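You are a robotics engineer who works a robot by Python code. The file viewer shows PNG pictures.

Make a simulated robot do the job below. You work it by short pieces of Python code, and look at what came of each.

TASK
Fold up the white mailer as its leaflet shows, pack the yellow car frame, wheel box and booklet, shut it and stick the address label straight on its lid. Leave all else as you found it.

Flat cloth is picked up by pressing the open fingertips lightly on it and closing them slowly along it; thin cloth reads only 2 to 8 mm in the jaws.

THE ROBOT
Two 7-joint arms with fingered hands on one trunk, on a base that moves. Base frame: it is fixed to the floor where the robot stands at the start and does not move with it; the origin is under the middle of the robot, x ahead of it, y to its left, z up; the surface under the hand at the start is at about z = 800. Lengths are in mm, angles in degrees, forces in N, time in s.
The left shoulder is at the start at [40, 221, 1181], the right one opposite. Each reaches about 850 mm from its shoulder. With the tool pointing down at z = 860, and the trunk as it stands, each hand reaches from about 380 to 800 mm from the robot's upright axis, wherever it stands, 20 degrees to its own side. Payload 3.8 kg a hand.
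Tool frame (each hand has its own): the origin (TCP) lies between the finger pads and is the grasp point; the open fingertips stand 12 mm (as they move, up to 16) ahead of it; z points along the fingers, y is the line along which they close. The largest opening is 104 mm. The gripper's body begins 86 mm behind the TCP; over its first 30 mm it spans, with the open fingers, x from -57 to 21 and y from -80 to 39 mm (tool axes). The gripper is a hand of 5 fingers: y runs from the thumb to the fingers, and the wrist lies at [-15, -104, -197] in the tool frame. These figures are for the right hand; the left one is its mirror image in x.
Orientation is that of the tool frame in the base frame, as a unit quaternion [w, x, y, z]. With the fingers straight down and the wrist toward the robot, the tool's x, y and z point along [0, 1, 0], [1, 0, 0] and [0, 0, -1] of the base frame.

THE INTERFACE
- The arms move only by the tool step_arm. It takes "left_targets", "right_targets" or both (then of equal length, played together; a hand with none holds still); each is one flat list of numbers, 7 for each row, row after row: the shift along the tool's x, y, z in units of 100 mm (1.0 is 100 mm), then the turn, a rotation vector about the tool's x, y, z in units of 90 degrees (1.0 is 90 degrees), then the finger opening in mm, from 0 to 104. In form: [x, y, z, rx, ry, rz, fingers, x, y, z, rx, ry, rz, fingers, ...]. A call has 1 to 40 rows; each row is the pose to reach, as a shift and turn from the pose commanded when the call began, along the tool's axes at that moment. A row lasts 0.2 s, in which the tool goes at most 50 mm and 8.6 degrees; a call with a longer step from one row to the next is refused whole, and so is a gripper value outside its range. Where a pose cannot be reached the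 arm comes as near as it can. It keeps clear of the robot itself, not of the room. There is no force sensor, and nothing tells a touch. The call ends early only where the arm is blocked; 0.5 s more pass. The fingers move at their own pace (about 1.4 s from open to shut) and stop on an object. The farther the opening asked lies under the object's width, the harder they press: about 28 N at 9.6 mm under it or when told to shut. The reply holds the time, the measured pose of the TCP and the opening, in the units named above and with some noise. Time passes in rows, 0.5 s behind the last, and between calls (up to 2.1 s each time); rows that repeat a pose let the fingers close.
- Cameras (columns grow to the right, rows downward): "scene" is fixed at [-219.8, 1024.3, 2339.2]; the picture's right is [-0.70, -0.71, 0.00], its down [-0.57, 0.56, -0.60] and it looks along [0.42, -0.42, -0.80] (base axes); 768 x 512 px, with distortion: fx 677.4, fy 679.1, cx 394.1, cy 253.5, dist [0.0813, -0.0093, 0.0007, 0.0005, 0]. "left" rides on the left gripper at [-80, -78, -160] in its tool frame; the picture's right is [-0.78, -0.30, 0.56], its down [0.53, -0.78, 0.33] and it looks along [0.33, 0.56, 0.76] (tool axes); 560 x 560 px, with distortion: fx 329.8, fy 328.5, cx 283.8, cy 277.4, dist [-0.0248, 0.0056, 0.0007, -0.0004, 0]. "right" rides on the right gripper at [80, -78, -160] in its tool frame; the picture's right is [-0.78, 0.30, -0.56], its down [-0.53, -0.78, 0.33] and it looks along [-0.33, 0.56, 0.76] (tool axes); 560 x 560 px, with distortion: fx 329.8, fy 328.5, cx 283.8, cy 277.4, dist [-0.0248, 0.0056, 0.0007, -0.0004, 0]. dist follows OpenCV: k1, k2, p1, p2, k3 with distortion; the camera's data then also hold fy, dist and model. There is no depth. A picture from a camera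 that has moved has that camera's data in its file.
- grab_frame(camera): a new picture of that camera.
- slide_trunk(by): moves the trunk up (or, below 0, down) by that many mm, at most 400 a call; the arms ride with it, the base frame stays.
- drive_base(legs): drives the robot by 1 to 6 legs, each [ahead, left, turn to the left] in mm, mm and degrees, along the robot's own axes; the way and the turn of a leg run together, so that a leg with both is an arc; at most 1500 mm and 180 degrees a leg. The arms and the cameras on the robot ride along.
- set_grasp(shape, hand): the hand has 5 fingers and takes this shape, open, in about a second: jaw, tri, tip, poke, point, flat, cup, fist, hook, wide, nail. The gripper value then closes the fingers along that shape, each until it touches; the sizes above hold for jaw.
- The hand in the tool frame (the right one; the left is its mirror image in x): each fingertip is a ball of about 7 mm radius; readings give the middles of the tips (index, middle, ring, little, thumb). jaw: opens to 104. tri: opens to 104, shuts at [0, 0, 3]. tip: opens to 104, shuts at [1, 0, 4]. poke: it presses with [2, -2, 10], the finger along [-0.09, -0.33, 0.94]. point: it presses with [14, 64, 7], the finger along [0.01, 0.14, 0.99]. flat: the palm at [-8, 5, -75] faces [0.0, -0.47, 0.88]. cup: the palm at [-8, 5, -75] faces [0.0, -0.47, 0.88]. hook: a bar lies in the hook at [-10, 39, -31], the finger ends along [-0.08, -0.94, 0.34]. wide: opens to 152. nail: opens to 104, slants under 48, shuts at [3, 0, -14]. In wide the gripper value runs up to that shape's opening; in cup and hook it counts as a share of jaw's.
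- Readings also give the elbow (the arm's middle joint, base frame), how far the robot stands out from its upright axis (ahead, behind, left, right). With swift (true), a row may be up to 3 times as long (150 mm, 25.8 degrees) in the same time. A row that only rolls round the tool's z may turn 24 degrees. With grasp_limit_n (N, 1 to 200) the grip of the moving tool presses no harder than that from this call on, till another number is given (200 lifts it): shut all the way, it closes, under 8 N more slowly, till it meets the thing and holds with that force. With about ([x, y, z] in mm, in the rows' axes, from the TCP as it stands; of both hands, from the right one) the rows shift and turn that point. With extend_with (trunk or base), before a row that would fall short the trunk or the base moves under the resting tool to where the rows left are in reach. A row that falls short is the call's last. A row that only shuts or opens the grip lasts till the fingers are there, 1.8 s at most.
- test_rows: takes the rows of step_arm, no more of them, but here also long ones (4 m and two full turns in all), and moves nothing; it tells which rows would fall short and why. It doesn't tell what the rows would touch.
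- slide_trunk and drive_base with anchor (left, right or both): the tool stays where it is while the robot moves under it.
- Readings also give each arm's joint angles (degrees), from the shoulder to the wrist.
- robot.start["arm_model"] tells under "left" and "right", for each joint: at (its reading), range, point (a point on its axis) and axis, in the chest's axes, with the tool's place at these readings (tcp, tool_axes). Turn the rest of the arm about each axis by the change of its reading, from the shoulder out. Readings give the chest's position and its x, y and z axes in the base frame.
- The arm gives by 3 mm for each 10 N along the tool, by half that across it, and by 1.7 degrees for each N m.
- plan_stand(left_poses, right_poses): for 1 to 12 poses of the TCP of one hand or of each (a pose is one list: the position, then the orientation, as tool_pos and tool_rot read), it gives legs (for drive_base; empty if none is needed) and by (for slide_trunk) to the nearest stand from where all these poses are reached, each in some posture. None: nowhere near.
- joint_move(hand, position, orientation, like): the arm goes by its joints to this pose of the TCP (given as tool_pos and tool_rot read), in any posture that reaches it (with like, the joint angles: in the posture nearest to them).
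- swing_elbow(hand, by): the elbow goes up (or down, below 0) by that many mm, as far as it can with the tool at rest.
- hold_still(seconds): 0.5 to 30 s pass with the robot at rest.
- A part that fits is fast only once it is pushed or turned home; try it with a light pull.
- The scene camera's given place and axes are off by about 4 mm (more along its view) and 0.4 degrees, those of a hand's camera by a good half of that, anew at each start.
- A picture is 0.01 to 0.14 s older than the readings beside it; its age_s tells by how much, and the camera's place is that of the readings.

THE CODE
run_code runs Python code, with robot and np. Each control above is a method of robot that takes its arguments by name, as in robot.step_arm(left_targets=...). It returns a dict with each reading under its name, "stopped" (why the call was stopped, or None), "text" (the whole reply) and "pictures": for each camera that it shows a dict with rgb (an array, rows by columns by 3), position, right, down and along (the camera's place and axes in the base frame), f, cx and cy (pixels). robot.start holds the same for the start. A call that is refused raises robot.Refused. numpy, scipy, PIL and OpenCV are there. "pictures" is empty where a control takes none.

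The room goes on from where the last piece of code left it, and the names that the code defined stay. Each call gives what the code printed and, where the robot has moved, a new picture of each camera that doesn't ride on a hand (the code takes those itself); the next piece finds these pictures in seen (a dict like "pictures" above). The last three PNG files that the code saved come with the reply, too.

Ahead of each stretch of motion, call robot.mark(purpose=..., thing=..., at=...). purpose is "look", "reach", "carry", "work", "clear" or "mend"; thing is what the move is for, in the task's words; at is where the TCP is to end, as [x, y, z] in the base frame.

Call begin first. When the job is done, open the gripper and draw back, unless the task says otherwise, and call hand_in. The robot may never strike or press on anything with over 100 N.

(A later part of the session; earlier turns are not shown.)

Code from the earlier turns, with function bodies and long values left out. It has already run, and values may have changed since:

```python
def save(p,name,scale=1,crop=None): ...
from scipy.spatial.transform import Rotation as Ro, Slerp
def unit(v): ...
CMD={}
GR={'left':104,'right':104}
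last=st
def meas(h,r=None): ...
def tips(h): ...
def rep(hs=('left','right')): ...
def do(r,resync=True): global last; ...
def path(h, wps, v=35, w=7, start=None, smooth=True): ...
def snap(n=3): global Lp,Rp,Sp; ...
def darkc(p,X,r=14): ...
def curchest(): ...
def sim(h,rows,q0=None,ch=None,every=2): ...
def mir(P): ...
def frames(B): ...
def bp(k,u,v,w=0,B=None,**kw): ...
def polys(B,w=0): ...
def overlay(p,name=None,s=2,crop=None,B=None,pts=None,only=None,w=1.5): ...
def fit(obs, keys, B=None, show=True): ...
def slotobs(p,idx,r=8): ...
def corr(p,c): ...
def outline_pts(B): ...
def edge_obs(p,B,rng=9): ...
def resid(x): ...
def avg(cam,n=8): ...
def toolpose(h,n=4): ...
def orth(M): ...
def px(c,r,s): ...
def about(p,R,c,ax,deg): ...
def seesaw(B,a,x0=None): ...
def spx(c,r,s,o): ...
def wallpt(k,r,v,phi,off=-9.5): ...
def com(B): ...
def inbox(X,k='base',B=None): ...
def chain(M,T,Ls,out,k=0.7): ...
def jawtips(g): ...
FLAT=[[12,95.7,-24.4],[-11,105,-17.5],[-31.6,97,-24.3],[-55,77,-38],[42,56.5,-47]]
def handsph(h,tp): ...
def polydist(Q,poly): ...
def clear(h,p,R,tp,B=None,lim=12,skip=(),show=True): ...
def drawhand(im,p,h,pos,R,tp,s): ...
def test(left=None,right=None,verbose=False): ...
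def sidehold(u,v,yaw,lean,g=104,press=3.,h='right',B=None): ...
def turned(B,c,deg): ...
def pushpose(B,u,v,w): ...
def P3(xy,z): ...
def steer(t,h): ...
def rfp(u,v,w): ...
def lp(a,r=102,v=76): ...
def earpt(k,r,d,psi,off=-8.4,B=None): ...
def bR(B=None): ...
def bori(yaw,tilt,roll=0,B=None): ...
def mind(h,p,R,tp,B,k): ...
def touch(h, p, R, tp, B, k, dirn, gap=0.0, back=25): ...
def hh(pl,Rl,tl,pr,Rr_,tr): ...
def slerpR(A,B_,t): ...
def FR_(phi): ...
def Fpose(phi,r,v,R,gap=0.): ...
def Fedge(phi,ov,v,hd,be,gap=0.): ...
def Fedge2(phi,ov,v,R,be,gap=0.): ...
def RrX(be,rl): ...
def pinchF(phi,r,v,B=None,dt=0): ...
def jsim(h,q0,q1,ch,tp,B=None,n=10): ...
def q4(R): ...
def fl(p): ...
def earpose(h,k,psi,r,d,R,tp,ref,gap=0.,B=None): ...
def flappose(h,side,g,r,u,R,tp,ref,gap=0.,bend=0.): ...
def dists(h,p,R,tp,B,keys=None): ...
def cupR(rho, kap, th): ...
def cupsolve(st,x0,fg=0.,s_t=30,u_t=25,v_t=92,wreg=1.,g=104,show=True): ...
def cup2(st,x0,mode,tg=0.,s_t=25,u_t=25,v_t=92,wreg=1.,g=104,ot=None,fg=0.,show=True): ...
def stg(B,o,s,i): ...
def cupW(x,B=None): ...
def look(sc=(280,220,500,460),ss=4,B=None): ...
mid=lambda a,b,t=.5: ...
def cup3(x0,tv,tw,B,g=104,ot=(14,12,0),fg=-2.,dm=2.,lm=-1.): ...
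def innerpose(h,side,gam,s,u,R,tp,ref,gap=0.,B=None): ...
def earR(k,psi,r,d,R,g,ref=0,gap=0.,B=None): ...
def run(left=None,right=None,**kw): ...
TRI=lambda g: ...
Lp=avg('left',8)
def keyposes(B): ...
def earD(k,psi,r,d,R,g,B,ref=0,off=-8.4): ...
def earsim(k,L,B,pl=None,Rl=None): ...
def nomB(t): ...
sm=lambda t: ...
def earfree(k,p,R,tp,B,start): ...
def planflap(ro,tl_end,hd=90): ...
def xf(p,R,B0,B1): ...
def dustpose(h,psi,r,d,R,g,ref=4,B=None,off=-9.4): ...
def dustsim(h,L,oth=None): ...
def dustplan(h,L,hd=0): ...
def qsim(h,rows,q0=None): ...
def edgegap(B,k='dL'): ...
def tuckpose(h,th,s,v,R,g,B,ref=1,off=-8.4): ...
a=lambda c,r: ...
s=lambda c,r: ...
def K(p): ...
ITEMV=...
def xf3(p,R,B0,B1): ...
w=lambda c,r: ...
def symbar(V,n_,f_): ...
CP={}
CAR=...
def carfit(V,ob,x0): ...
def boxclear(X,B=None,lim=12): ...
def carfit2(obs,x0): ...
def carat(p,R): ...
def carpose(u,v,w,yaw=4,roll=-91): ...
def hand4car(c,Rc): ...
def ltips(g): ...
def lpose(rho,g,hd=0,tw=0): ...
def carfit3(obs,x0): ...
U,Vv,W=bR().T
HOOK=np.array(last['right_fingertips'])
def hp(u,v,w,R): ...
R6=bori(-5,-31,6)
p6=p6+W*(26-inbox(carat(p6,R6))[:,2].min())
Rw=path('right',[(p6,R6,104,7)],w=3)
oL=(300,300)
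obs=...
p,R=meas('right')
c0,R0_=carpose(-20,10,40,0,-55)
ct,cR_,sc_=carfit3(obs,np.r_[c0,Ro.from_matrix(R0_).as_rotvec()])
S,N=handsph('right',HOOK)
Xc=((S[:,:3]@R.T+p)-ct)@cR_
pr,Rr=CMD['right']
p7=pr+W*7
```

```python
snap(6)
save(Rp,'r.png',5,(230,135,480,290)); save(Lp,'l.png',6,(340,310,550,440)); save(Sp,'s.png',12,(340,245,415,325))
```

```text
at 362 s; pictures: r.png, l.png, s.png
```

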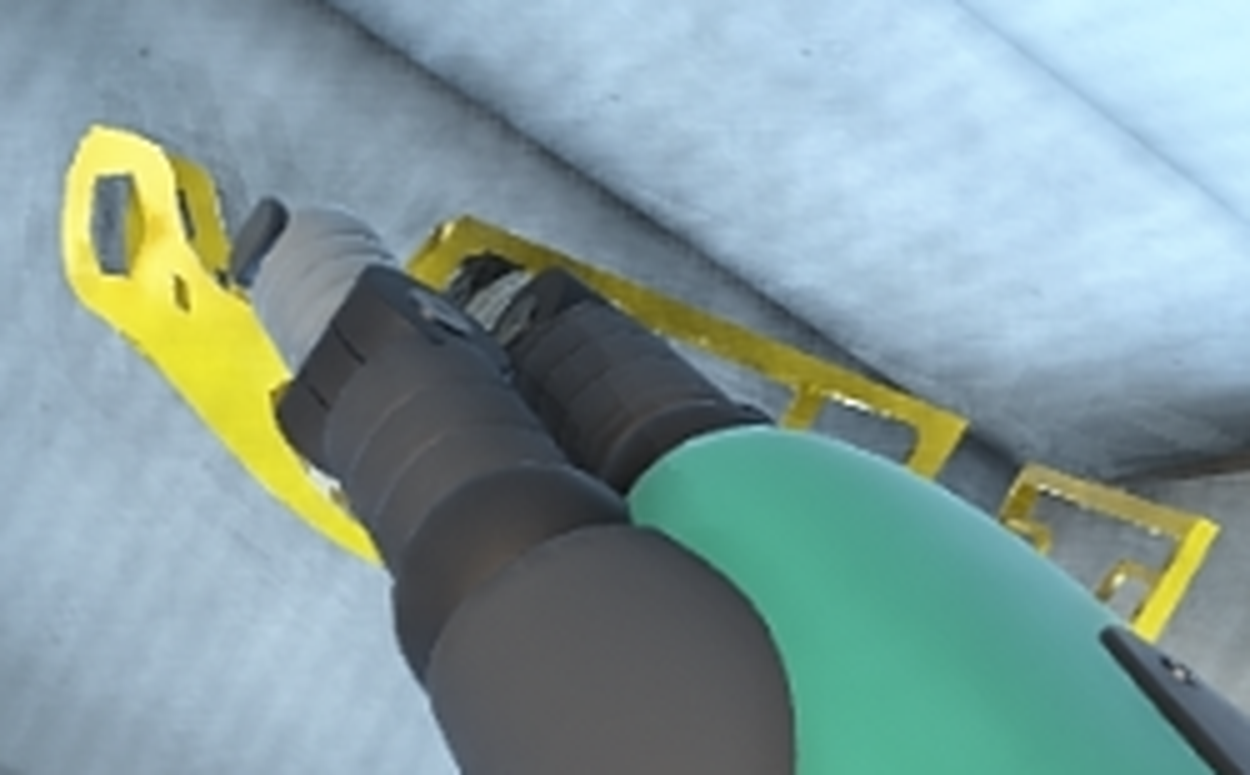

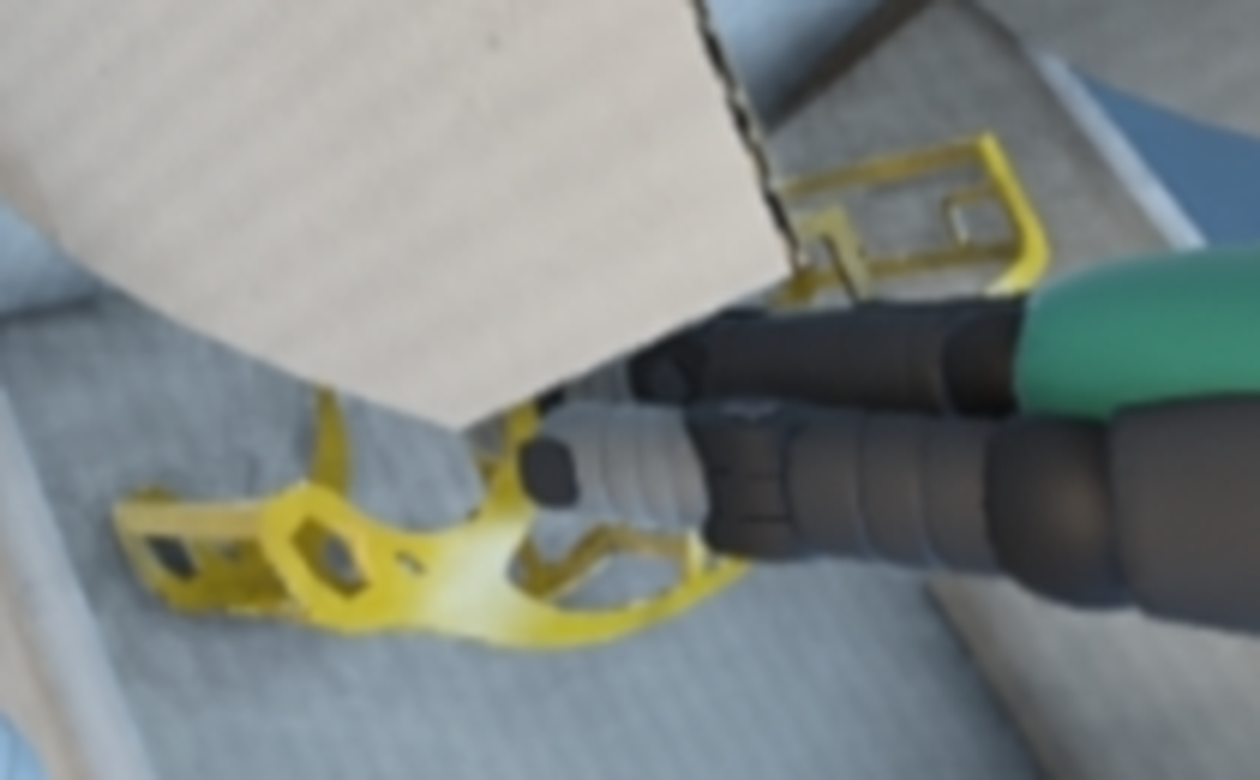

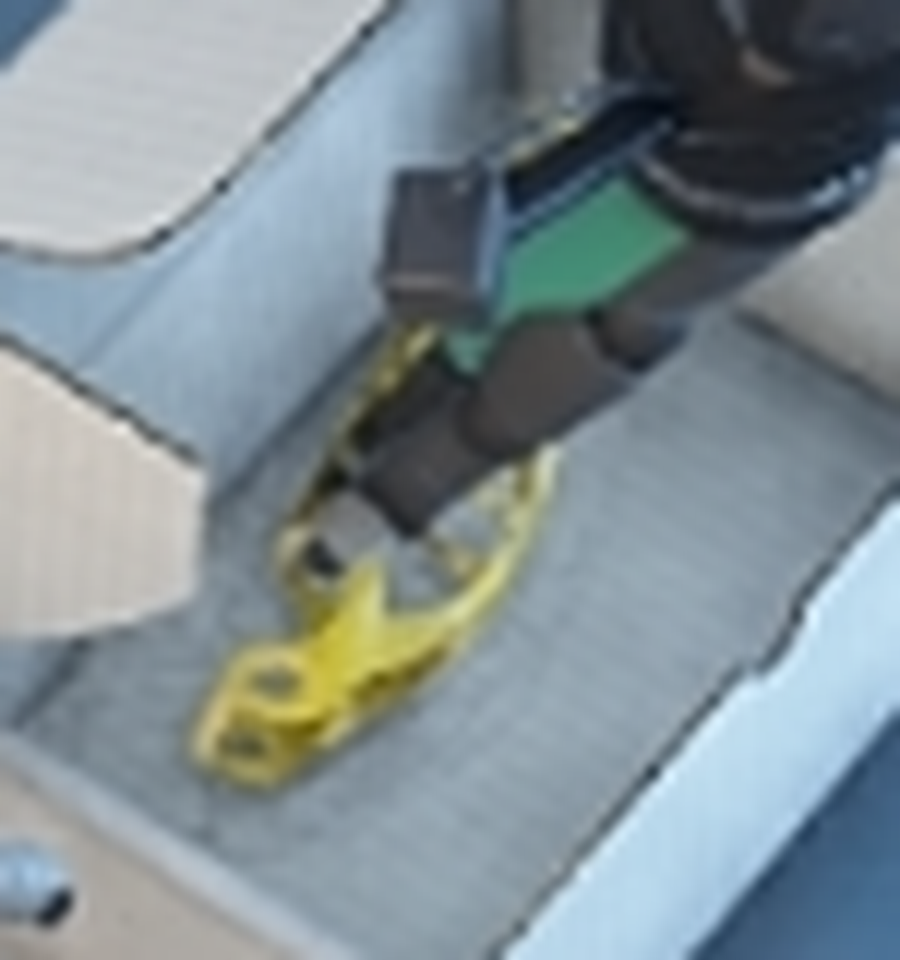

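```python
oR=(230,135);oL=(340,310);oS=(340,245)
obs=[(Rp,'sillRF',spx(466,222,5,oR)),(Rp,'sillFF',spx(960,424,5,oR)),(Rp,'noseF',spx(1212,526,5,oR)),(Rp,'noseN',spx(1030,470,5,oR)),(Rp,'tailF',spx(98,130,5,oR)),
(Lp,'sillFF',spx(835,215,6,oL)),(Lp,'noseF',spx(985,140,6,oL)),(Lp,'tailF',spx(268,512,6,oL)),(Lp,'tailN',spx(120,512,6,oL)),(Lp,'BtopF',spx(697,585,6,oL)),
(Sp,'sillRF',spx(283,545,12,oS)),(Sp,'tailN',spx(200,745,12,oS)),(Sp,'tailF',spx(225,670,12,oS))]
p,R=meas('right')
c0,R0_=carpose(40,10,60,0,-105)
ct,cR_,sc_=carfit3(obs,np.r_[c0,Ro.from_matrix(R0_).as_rotvec()])
print('car axes in box',(bR().T@cR_).round(2).tolist(),inbox(ct),inbox(p))
print(inbox(CAR*sc_@cR_.T+ct).round().tolist())
print('tips in car',((np.array(FLAT)@R.T+p)-ct)@cR_)
S,N=handsph('right',np.array(FLAT))
Xc=((S[:,:3]@R.T+p)-ct)@cR_
for n_,x,r in zip(N,Xc,S[:,3]):
    if n_[:-1] in('index','middle','ring','little') and 12<x[0]<42: print(n_,x,r.round(1))
print(type(ITEMV))
```

```text
res [-0.6  3.4 -1.1 -1.5 -0.9  1.8 -0.9  0.9 -2.   0.7 -1.2 -3.2  1.2 -1.4 -1.1 -1.3 -0.3 -1.2  0.8 -3.8  2.1 -4.7 -0.8  0.  -0.5  1.1] scale 0.984
car axes in box [[-0.31, -0.16, -0.94], [0.16, 0.96, -0.22], [0.94, -0.22, -0.28]] [38.3  2.5 66.3] [-71.9  12.5  92. ]
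[[54.0, -40.0, 46.0], [44.0, 22.0, 32.0], [32.0, 66.0, 23.0], [56.0, -75.0, 54.0], [39.0, -79.0, 48.0], [18.0, 60.0, 19.0], [1.0, -6.0, 32.0], [6.0, -25.0, 37.0], [2.0, 14.0, 29.0], [35.0, -30.0, 103.0], [25.0, 32.0, 89.0], [14.0, 75.0, 76.0], [37.0, -66.0, 109.0], [20.0, -69.0, 105.0], [0.0, 69.0, 72.0], [-13.0, 1.0, 73.0], [-8.0, -18.0, 78.0], [-12.0, 21.0, 69.0]]
tips in car [[  5.6  19.   10.8]
 [-10.9   0.2  16.9]
 [ -5.5 -21.1  24. ]
 [ 12.7 -47.2  35.2]
 [ 56.   39.2  11.3]]
index2 [41.2  6.8  5.9] 8.8
index2 [34.7  8.7  6. ] 8.5
index2 [28.3 10.7  6.1] 8.2
index2 [21.8 12.6  6.3] 8.0
index3 [21.8 12.6  6.3] 7.5
index3 [16.4 14.7  7.8] 7.3
middle1 [ 41.6 -11.1  22.3] 9.1
middle1 [35.  -9.7 21.7] 9.0
middle2 [35.  -9.7 21.7] 9.0
middle2 [29.5 -8.5 21.1] 8.8
middle2 [24.  -7.3 20.5] 8.6
middle2 [18.5 -6.1 19.9] 8.4
middle2 [13.  -4.9 19.4] 8.2
ring1 [ 37.5 -32.5  19.4] 9.0
ring2 [ 37.5 -32.5  19.4] 9.0
ring2 [ 31.  -31.   19.5] 8.8
ring2 [ 24.4 -29.5  19.6] 8.5
ring2 [ 17.8 -27.9  19.7] 8.2
little2 [ 37.9 -52.3  29. ] 8.5
little2 [ 32.2 -51.4  29.4] 8.2
little2 [ 26.6 -50.6  29.7] 8.0
little3 [ 26.6 -50.6  29.7] 7.5
little3 [ 21.9 -49.5  31.6] 7.3
little3 [ 17.3 -48.3  33.4] 7.2
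little3 [ 12.7 -47.2  35.2] 7.0
<class 'list'>
at 362 s; pictures: none, as the robot has not moved
```

```python
pr,Rr=CMD['right']
p7=pr-W*24
clear('right',p7,Rr,FLAT,lim=30)
robot.mark(purpose='mend',thing='yellow car frame',at=p7.tolist())
run(None,path('right',[(p7,Rr,104,4)]))
print(last['right_fingertips'])
snap(2)
snap(5);save(Rp,'r.png',5,(210,135,480,300)); save(Lp,'l.png',6,(340,310,550,440)); save(Sp,'s.png',12,(340,245,415,325))
```

```text
{'base': ('middle3', 18), 'tuck': ('wrist', 12), 'table': ('middle3', 21)}
t 363.3 stopped None base [-52.0, 281.6, 0.7] chest [-48.8, 282.5, 1185.5]
  left [516.  543.  970.7] dev [-1.3  1.5 -0.1] 0.2deg open 98.2 q [ 61.  76. -66. 101. 104. -26.  36.] elb [  75.  781. 1135.]
  right [437.6 356.7 868.4] dev [-1.6 -0.9  0.3] 0.3deg open 0.1 q [  92.    9. -101.   72.   88.  -70.   60.] elb [ 287.   47. 1158.]
[[11.9, 95.4, -24.0], [-9.2, 106.0, -18.4], [-34.2, 96.3, -22.5], [-55.4, 74.9, -36.1], [39.7, 57.7, -47.4]]
at 363 s; pictures: scene, r.png, l.png, s.png
```

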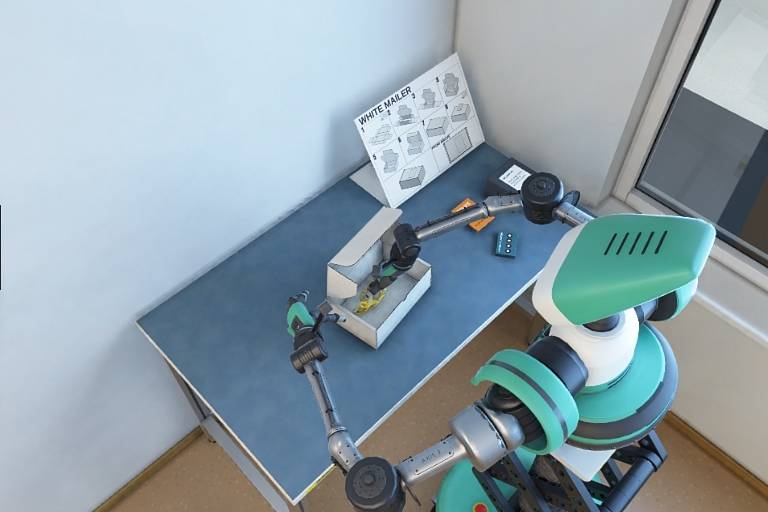

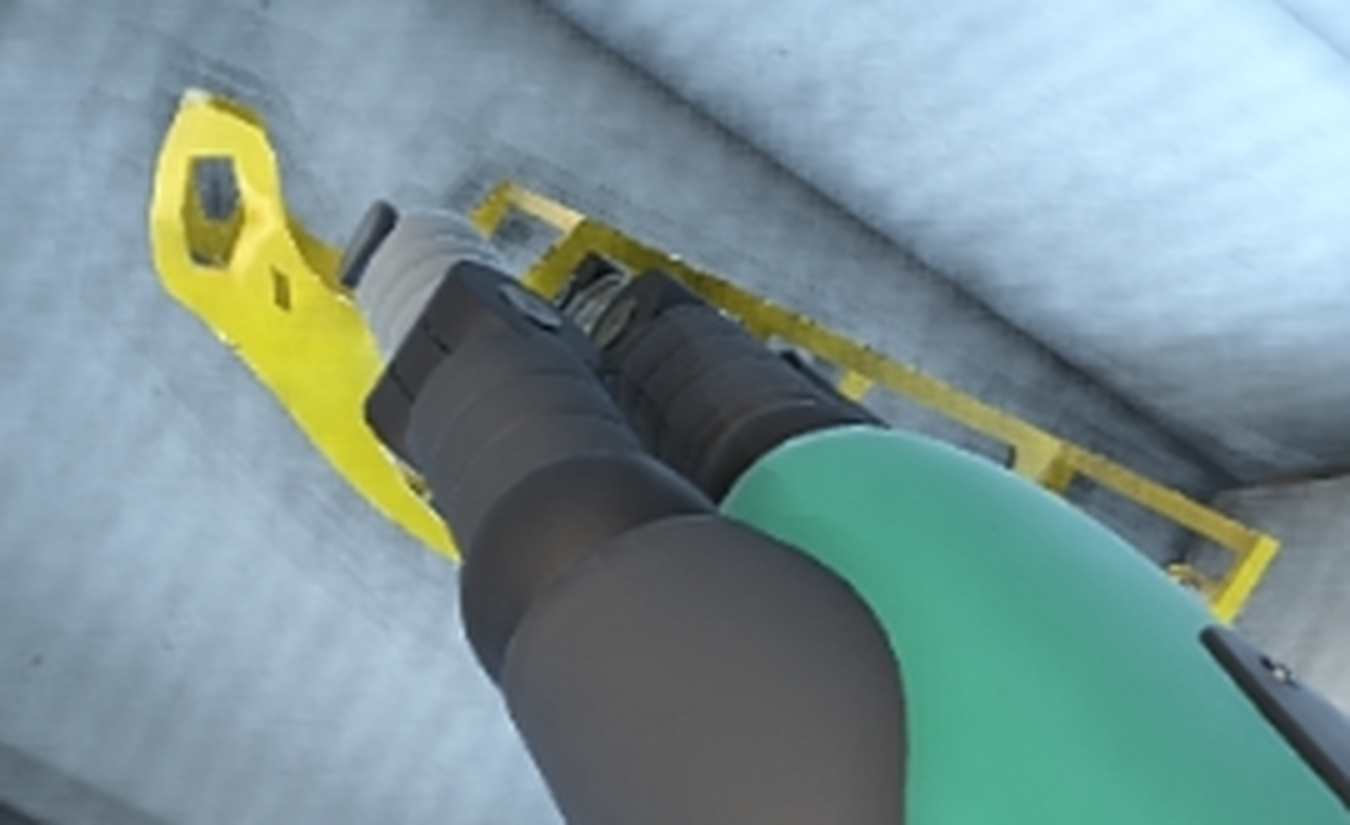

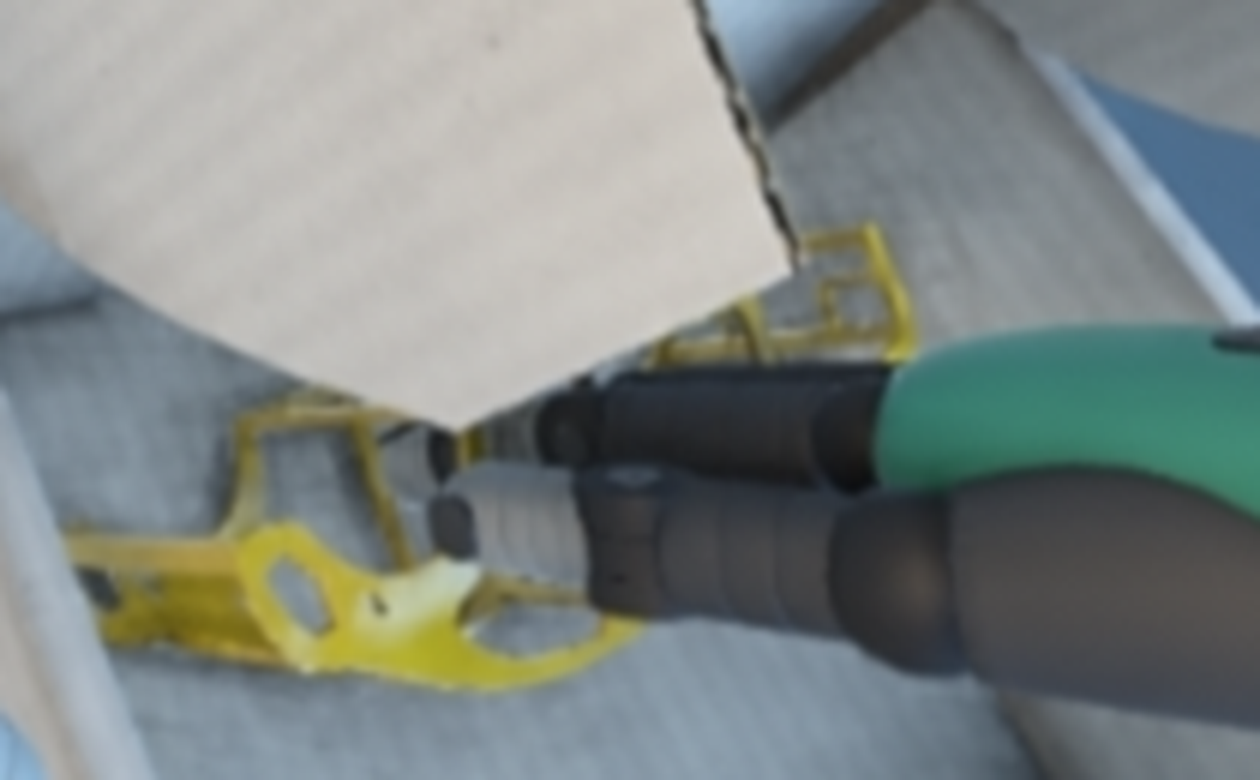

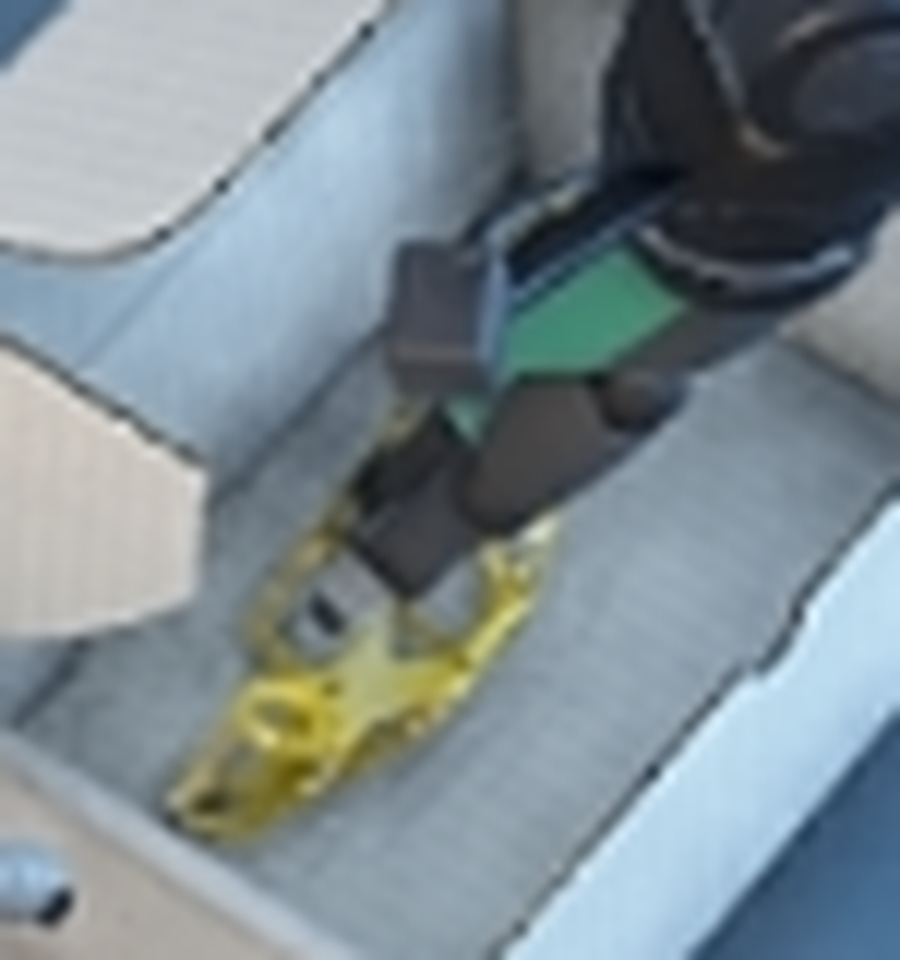

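```python
oR=(210,135);oL=(340,310);oS=(340,245)
obs=[(Rp,'sillRF',spx(588,222,5,oR)),(Rp,'sillR',spx(508,186,5,oR)),(Rp,'sillFF',spx(1070,447,5,oR)),(Rp,'noseF',spx(1272,543,5,oR)),(Rp,'tailF',spx(192,100,5,oR)),
(Lp,'sillFF',spx(752,303,6,oL)),(Lp,'noseF',spx(868,232,6,oL)),(Lp,'tailF',spx(245,548,6,oL)),(Lp,'sillR',spx(248,422,6,oL)),(Lp,'BtopF',spx(612,630,6,oL)),
(Sp,'tailN',spx(172,800,12,oS)),(Sp,'tailF',spx(245,700,12,oS))]
p,R=meas('right')
ct,cR_,sc_=carfit3(obs,np.r_[ct-W*25,Ro.from_matrix(cR_).as_rotvec()])
print('car axes in box',(bR().T@cR_).round(2).tolist(),inbox(ct),inbox(p))
print(inbox(CAR*sc_@cR_.T+ct).round().tolist())
TP=np.array(last['right_fingertips'])
print('tips in car',((TP@R.T+p)-ct)@cR_)
S,N=handsph('right',TP)
Xc=((S[:,:3]@R.T+p)-ct)@cR_
for n_,x,r in zip(N,Xc,S[:,3]):
    if n_[:-1] in('index','middle','ring','little') and 12<x[0]<42: print(n_,x,r.round(1))
for i,V_ in enumerate(ITEMV): print(i,V_['position'].round() if isinstance(V_,dict) else type(V_))
```

```text
res [ 0.4  2.9 -0.2 -0.2 -2.4 -2.3  0.2  2.1 -0.4 -0.3 -1.1 -3.7  1.6  0.1  0.4 -0.7 -0.6  0.4  0.6 -1.4 -0.7 -0.1 -1.3  0.8] scale 0.985
car axes in box [[-0.36, -0.17, -0.92], [-0.02, 0.99, -0.17], [0.93, -0.04, -0.36]] [36.7  6.9 47.6] [-71.7  10.8  67.1]
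[[54.0, -31.0, 21.0], [43.0, 33.0, 18.0], [31.0, 78.0, 17.0], [56.0, -67.0, 22.0], [40.0, -70.0, 14.0], [17.0, 72.0, 11.0], [1.0, 4.0, 11.0], [6.0, -15.0, 12.0], [1.0, 25.0, 11.0], [32.0, -33.0, 78.0], [22.0, 31.0, 75.0], [11.0, 76.0, 70.0], [35.0, -68.0, 77.0], [18.0, -71.0, 71.0], [-3.0, 71.0, 65.0], [-14.0, 3.0, 51.0], [-9.0, -16.0, 53.0], [-14.0, 24.0, 52.0]]
tips in car [[ -3.1  12.9  13.5]
 [-15.7  -7.5  17.3]
 [ -6.6 -31.1  27.1]
 [ 17.8 -51.7  35.7]
 [ 42.1  39.1  10.8]]
index1 [40.2  6.7  4.5] 9.0
index2 [40.2  6.7  4.5] 9.0
index2 [33.5  7.5  5.2] 8.8
index2 [26.8  8.2  5.9] 8.5
index2 [20.2  9.   6.7] 8.2
index2 [13.5  9.7  7.4] 8.0
index3 [13.5  9.7  7.4] 7.5
middle1 [ 38.3 -10.2  19.4] 9.1
middle1 [31.6 -9.9 19.2] 9.0
middle2 [31.6 -9.9 19.2] 9.0
middle2 [25.9 -9.6 19. ] 8.8
middle2 [20.2 -9.3 18.7] 8.6
middle2 [14.5 -9.  18.5] 8.4
ring1 [ 37.4 -32.9  19.2] 9.0
ring2 [ 37.4 -32.9  19.2] 9.0
ring2 [ 30.7 -32.8  19.9] 8.8
ring2 [ 24.  -32.7  20.6] 8.5
ring2 [ 17.3 -32.5  21.3] 8.2
little2 [ 36.7 -52.3  27.2] 8.2
little2 [ 31.1 -52.5  28.3] 8.0
little3 [ 31.1 -52.5  28.3] 7.5
little3 [ 26.6 -52.2  30.7] 7.3
little3 [ 22.2 -52.   33.2] 7.2
little3 [ 17.8 -51.7  35.7] 7.0
0 [ 211.  274. 1011.]
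1 [-225. 1028. 2348.]
2 [ 529.  168. 1059.]
3 [-225. 1028. 2348.]
at 363 s; pictures: none, as the robot has not moved
```

```python
pr,Rr=CMD['right']
d=unit(cR_[:,0]*0.6+unit(-0.2*U+0.97*W)*0.4);print(bR().T@d)
Rw=path('right',[(pr+d*48,Rr,104,6)])
robot.mark(purpose='clear',thing='yellow car frame',at=Rw[-1][0].tolist())
if test(None,Rw): run(None,Rw)
print(last['right_fingertips'])
snap(2)
snap(5);save(Rp,'r.png',5,(210,135,480,300)); save(Lp,'l.png',6,(340,310,550,440)); save(Sp,'s.png',12,(340,245,415,325))
```

```text
[-0.3 -0.   1. ]
right 8 rows: every row is in reach
t 365.4 stopped None base [-52.0, 281.6, 0.7] chest [-48.9, 282.5, 1185.5]
  left [515.9 543.  970.7] dev [-1.4  1.5 -0.1] 0.2deg open 98.2 q [ 61.  76. -66. 101. 104. -26.  36.] elb [  75.  781. 1135.]
  right [425.2 354.5 914.4] dev [-0.  -0.2  0.5] 0.3deg open 96.1 q [ 96.  12. -98.  79.  89. -75.  63.] elb [ 285.   31. 1179.]
[[13.6, 96.4, -25.0], [-11.4, 107.7, -19.9], [-33.0, 97.3, -25.8], [-53.2, 70.9, -30.9], [39.7, 57.7, -47.4]]
at 366 s; pictures: scene, r.png, l.png, s.png
```

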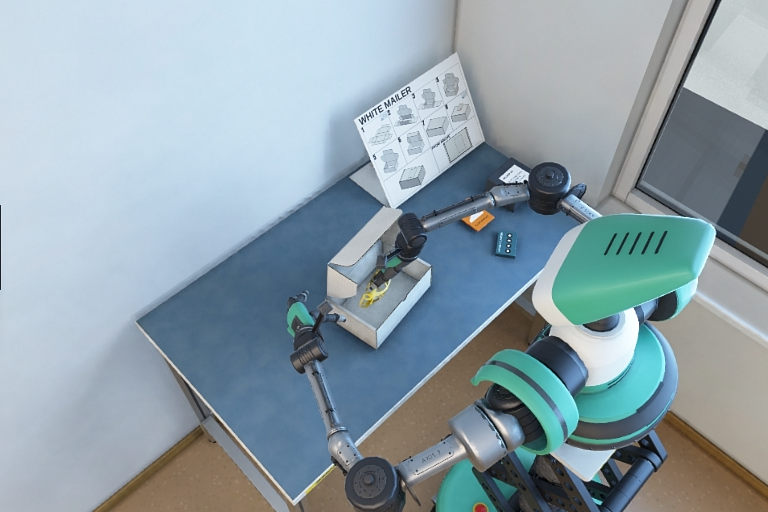

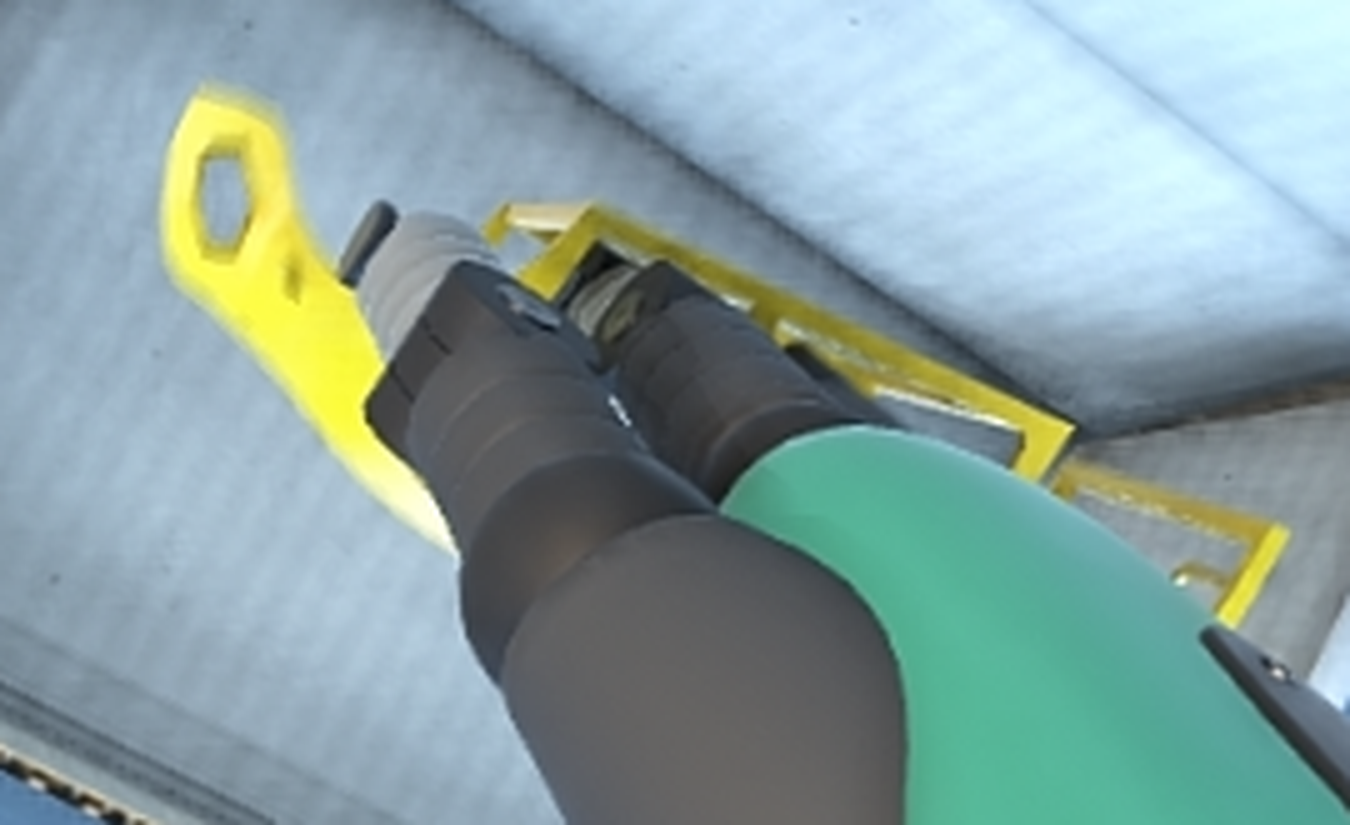

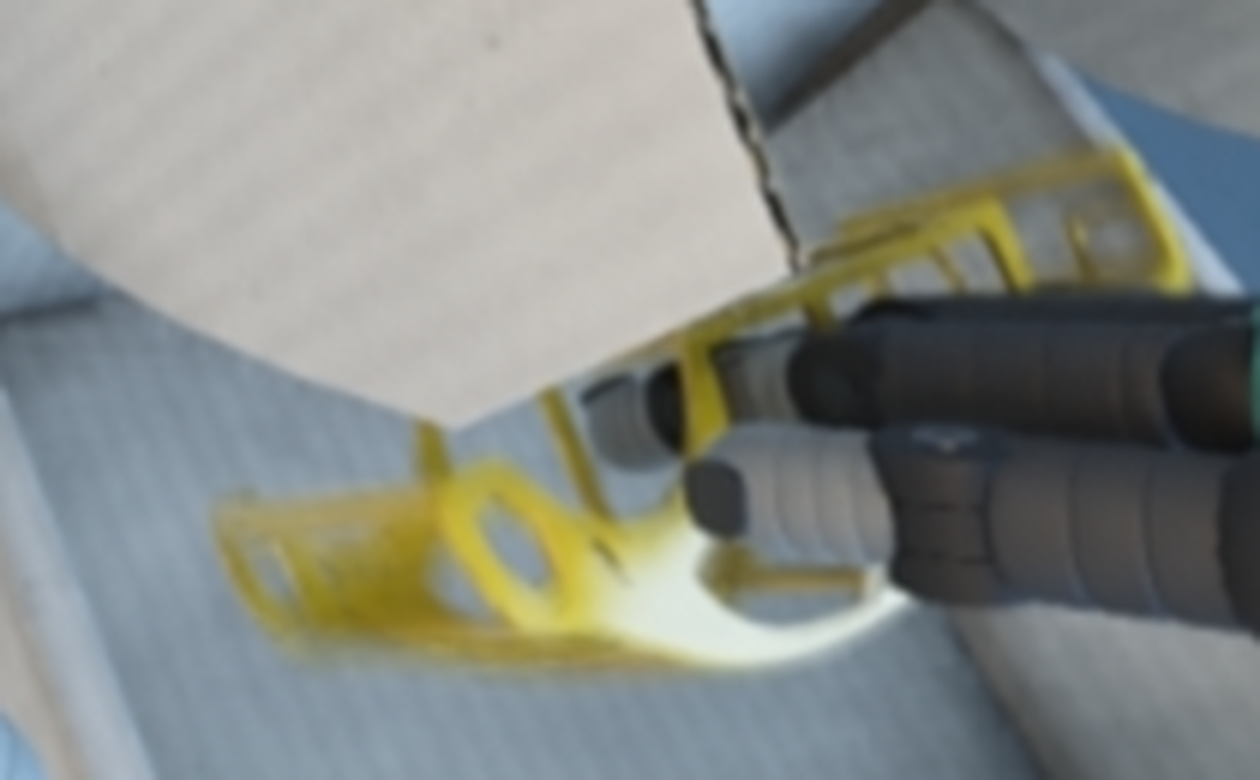

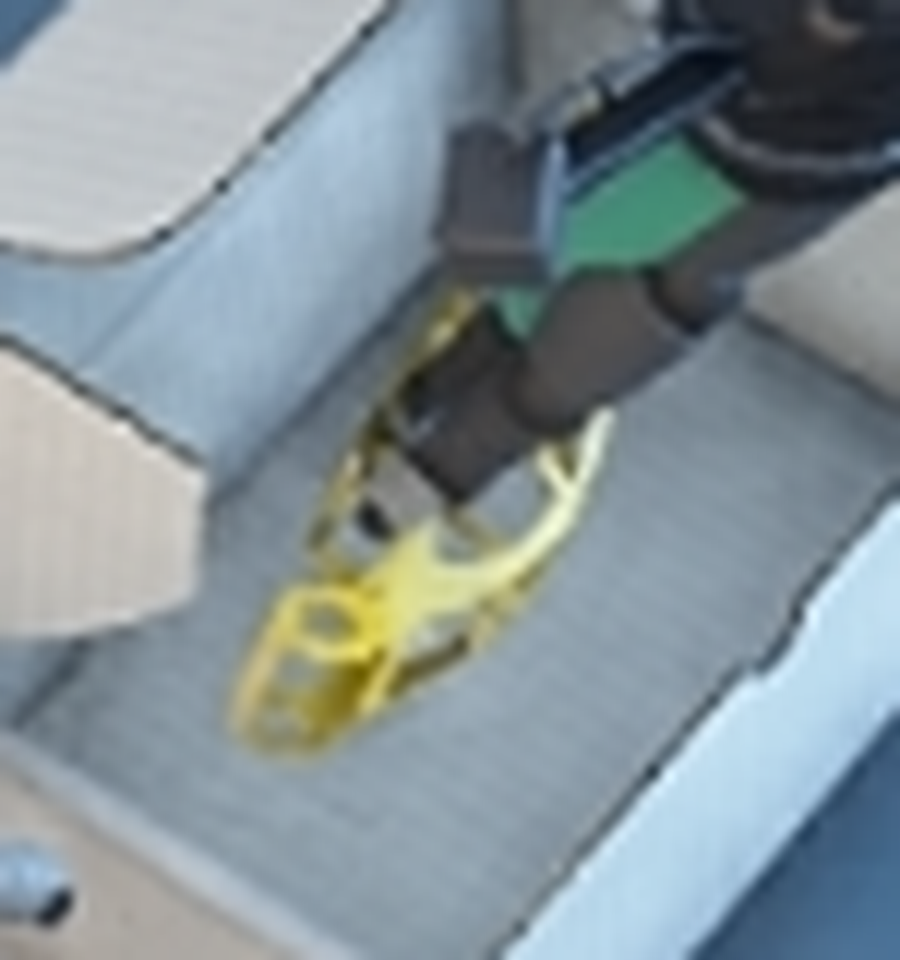

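```python
import inspect
np.set_printoptions(precision=2,suppress=True)
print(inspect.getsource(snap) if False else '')
snap(3)
save(Sp,'s.png',2)
save(Rp,'r.png',2)
save(Lp,'l.png',2)
print(tips('right'))
print(last['text'])
```

```text
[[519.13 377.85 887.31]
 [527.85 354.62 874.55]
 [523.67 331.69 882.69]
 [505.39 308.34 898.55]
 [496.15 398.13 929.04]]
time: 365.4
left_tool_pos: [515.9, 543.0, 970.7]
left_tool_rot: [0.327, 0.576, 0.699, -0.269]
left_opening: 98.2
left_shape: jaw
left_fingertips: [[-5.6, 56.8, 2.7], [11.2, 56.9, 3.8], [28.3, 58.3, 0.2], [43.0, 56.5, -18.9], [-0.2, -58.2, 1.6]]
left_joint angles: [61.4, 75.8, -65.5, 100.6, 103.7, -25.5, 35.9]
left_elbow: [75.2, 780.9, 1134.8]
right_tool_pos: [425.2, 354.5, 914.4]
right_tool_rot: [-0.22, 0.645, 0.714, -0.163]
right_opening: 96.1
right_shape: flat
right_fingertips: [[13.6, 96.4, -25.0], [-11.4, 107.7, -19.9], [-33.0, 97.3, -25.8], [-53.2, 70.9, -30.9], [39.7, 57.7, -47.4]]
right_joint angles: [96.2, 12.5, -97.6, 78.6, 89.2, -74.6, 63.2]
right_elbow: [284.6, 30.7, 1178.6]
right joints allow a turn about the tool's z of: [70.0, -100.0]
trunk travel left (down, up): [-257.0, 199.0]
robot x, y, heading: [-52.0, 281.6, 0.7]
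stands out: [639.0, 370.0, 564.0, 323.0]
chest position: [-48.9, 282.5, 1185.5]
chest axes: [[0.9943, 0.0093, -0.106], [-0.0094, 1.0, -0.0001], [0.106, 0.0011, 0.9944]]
at 366 s; pictures: s.png, r.png, l.png
```

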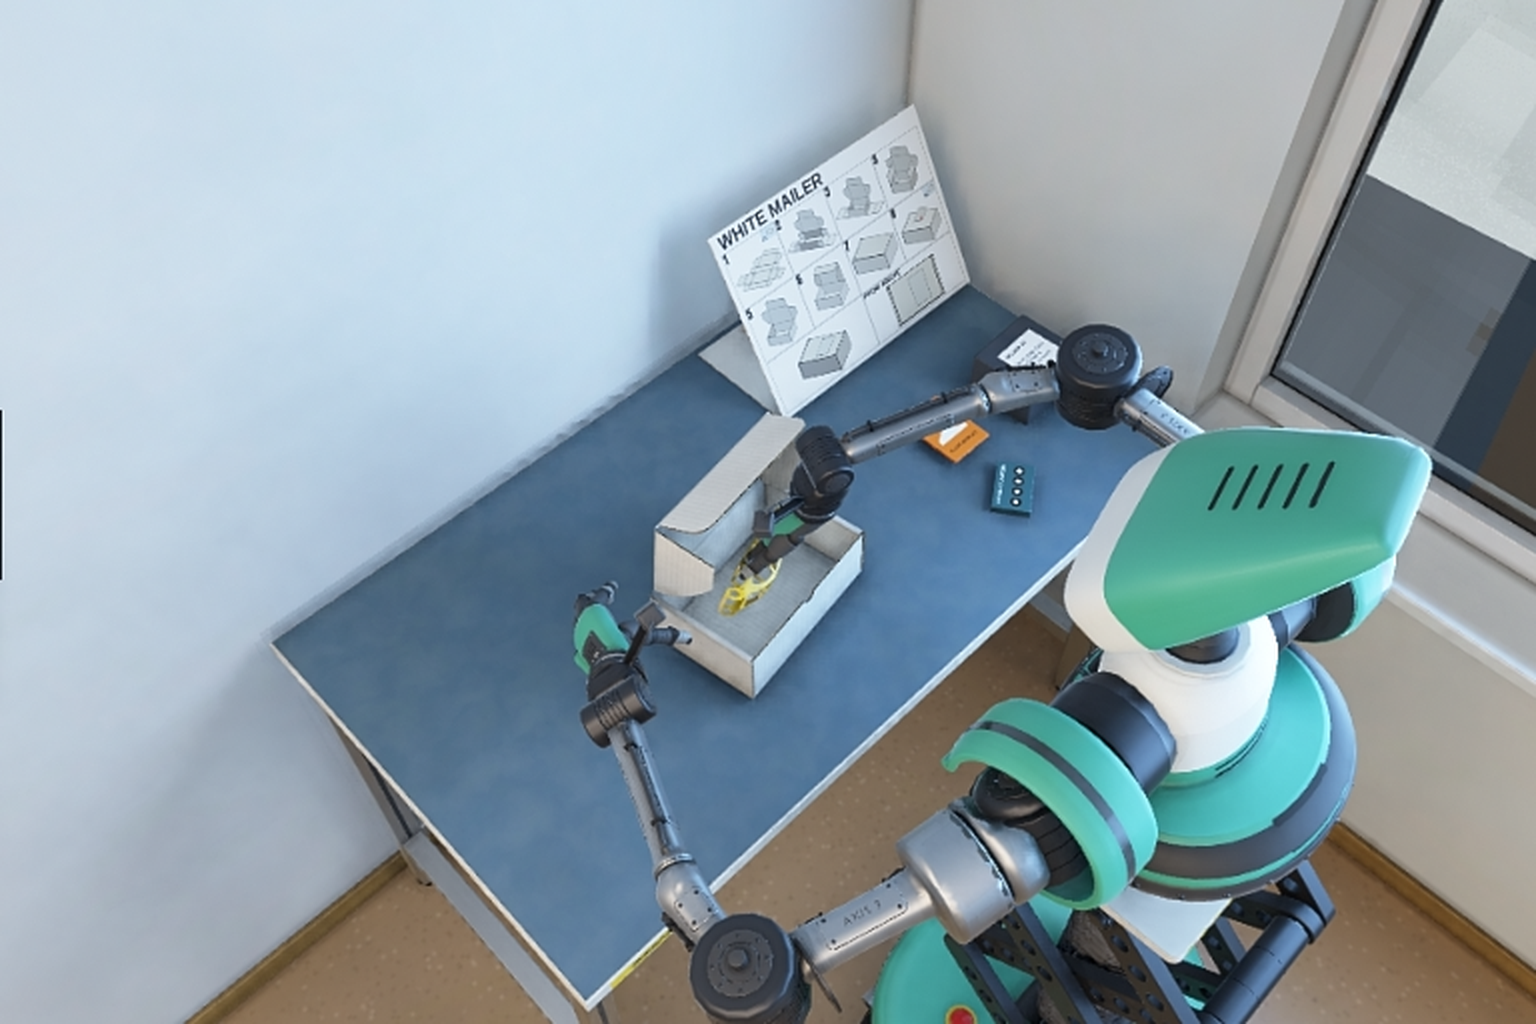

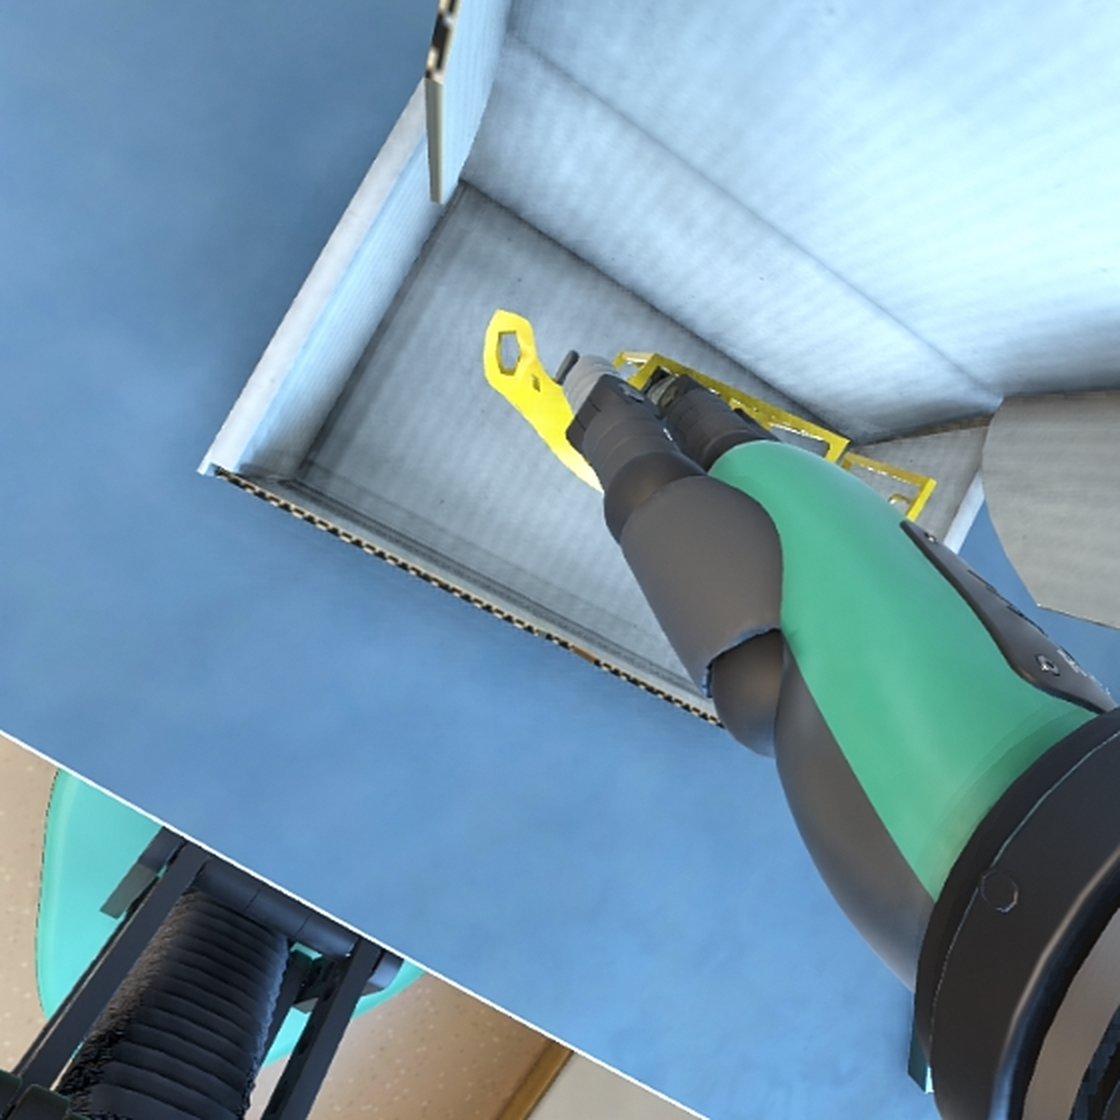

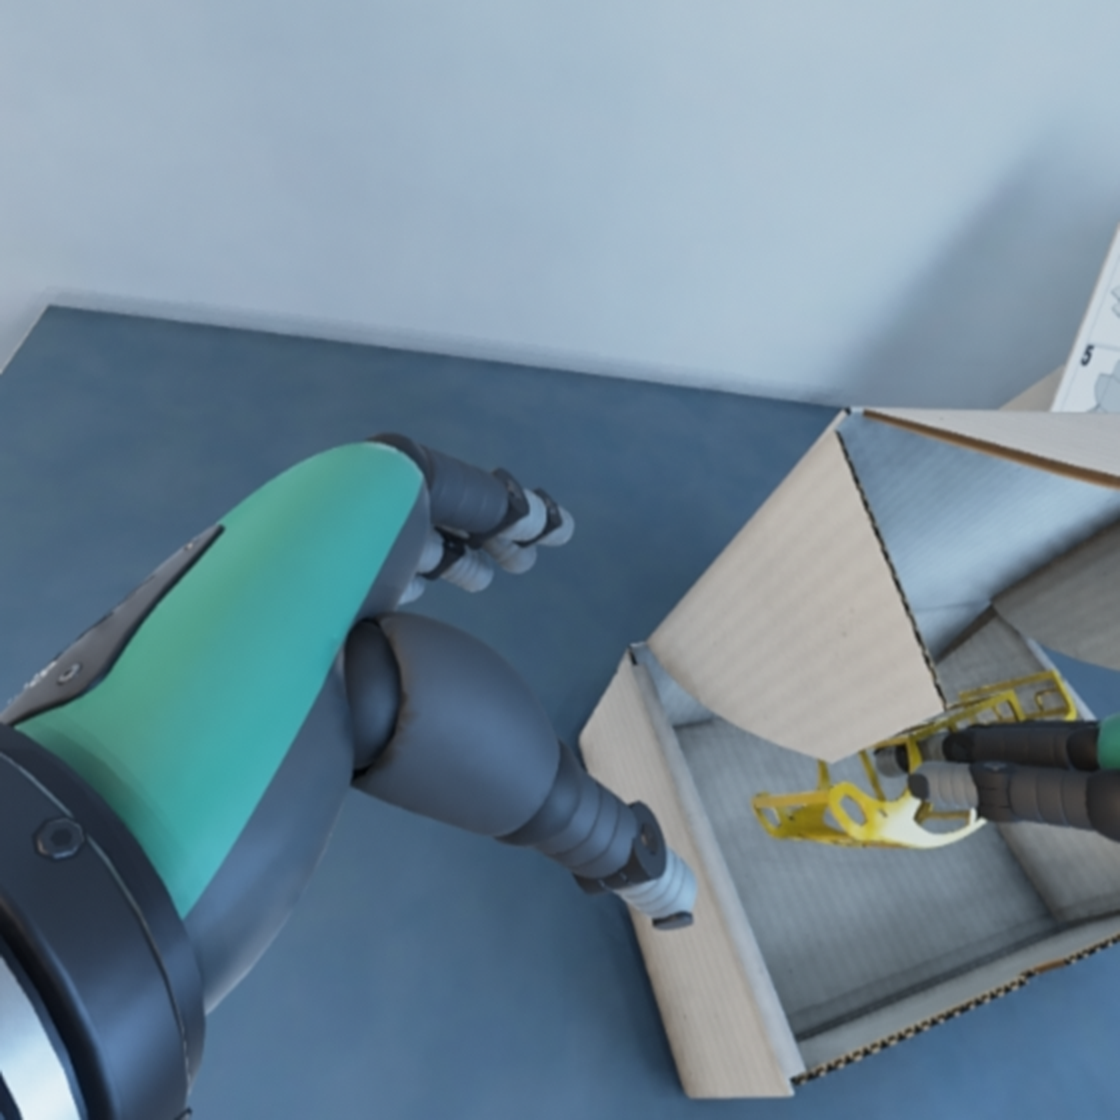

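```python
snap(6)
save(Rp,'r.png',5,(220,130,490,290))
save(Lp,'l.png',6,(360,320,560,440))
save(Sp,'s.png',10,(340,240,420,320))
print({k:np.round(v,1) for k,v in CP.items()})
print(ct,cR_)
print(FLAT)
```

```text
{'rrN': array([-18. ,  31.2,  41.5]), 'rrF': array([18.2, 30.4, 41.5]), 'bootN': array([-22.9,  55.9,  28. ]), 'bootF': array([22.9, 56.1, 28. ]), 'frN': array([-17.7,  -3.1,  42. ]), 'frF': array([17.5, -9.1, 42. ]), 'sillR': array([-31. ,  25.3,   1. ]), 'Bbot': array([-29.6,  -0.3,   1. ]), 'sillF': array([-31.5, -39.4,   1. ]), 'Btop': array([-20.8,   6.5,  42.4]), 'front': array([-31.2, -74.8,  22. ]), 'sillRF': array([31. , 25.3,  1. ]), 'BbotF': array([29.6, -0.3,  1. ]), 'sillFF': array([ 31.5, -39.4,   1. ]), 'BtopF': array([20.8,  6.5, 42.4]), 'noseF': array([ 30., -76.,   4.]), 'tailF': array([29., 73.,  4.]), 'noseN': array([-30., -76.,   4.]), 'tailN': array([-29.,  73.,   4.])}
[545.25 370.08 848.95] [[-0.35 -0.32 -0.88]
 [-0.08  0.95 -0.31]
 [ 0.93 -0.04 -0.36]]
[[12, 95.7, -24.4], [-11, 105, -17.5], [-31.6, 97, -24.3], [-55, 77, -38], [42, 56.5, -47]]
at 366 s; pictures: r.png, l.png, s.png
```

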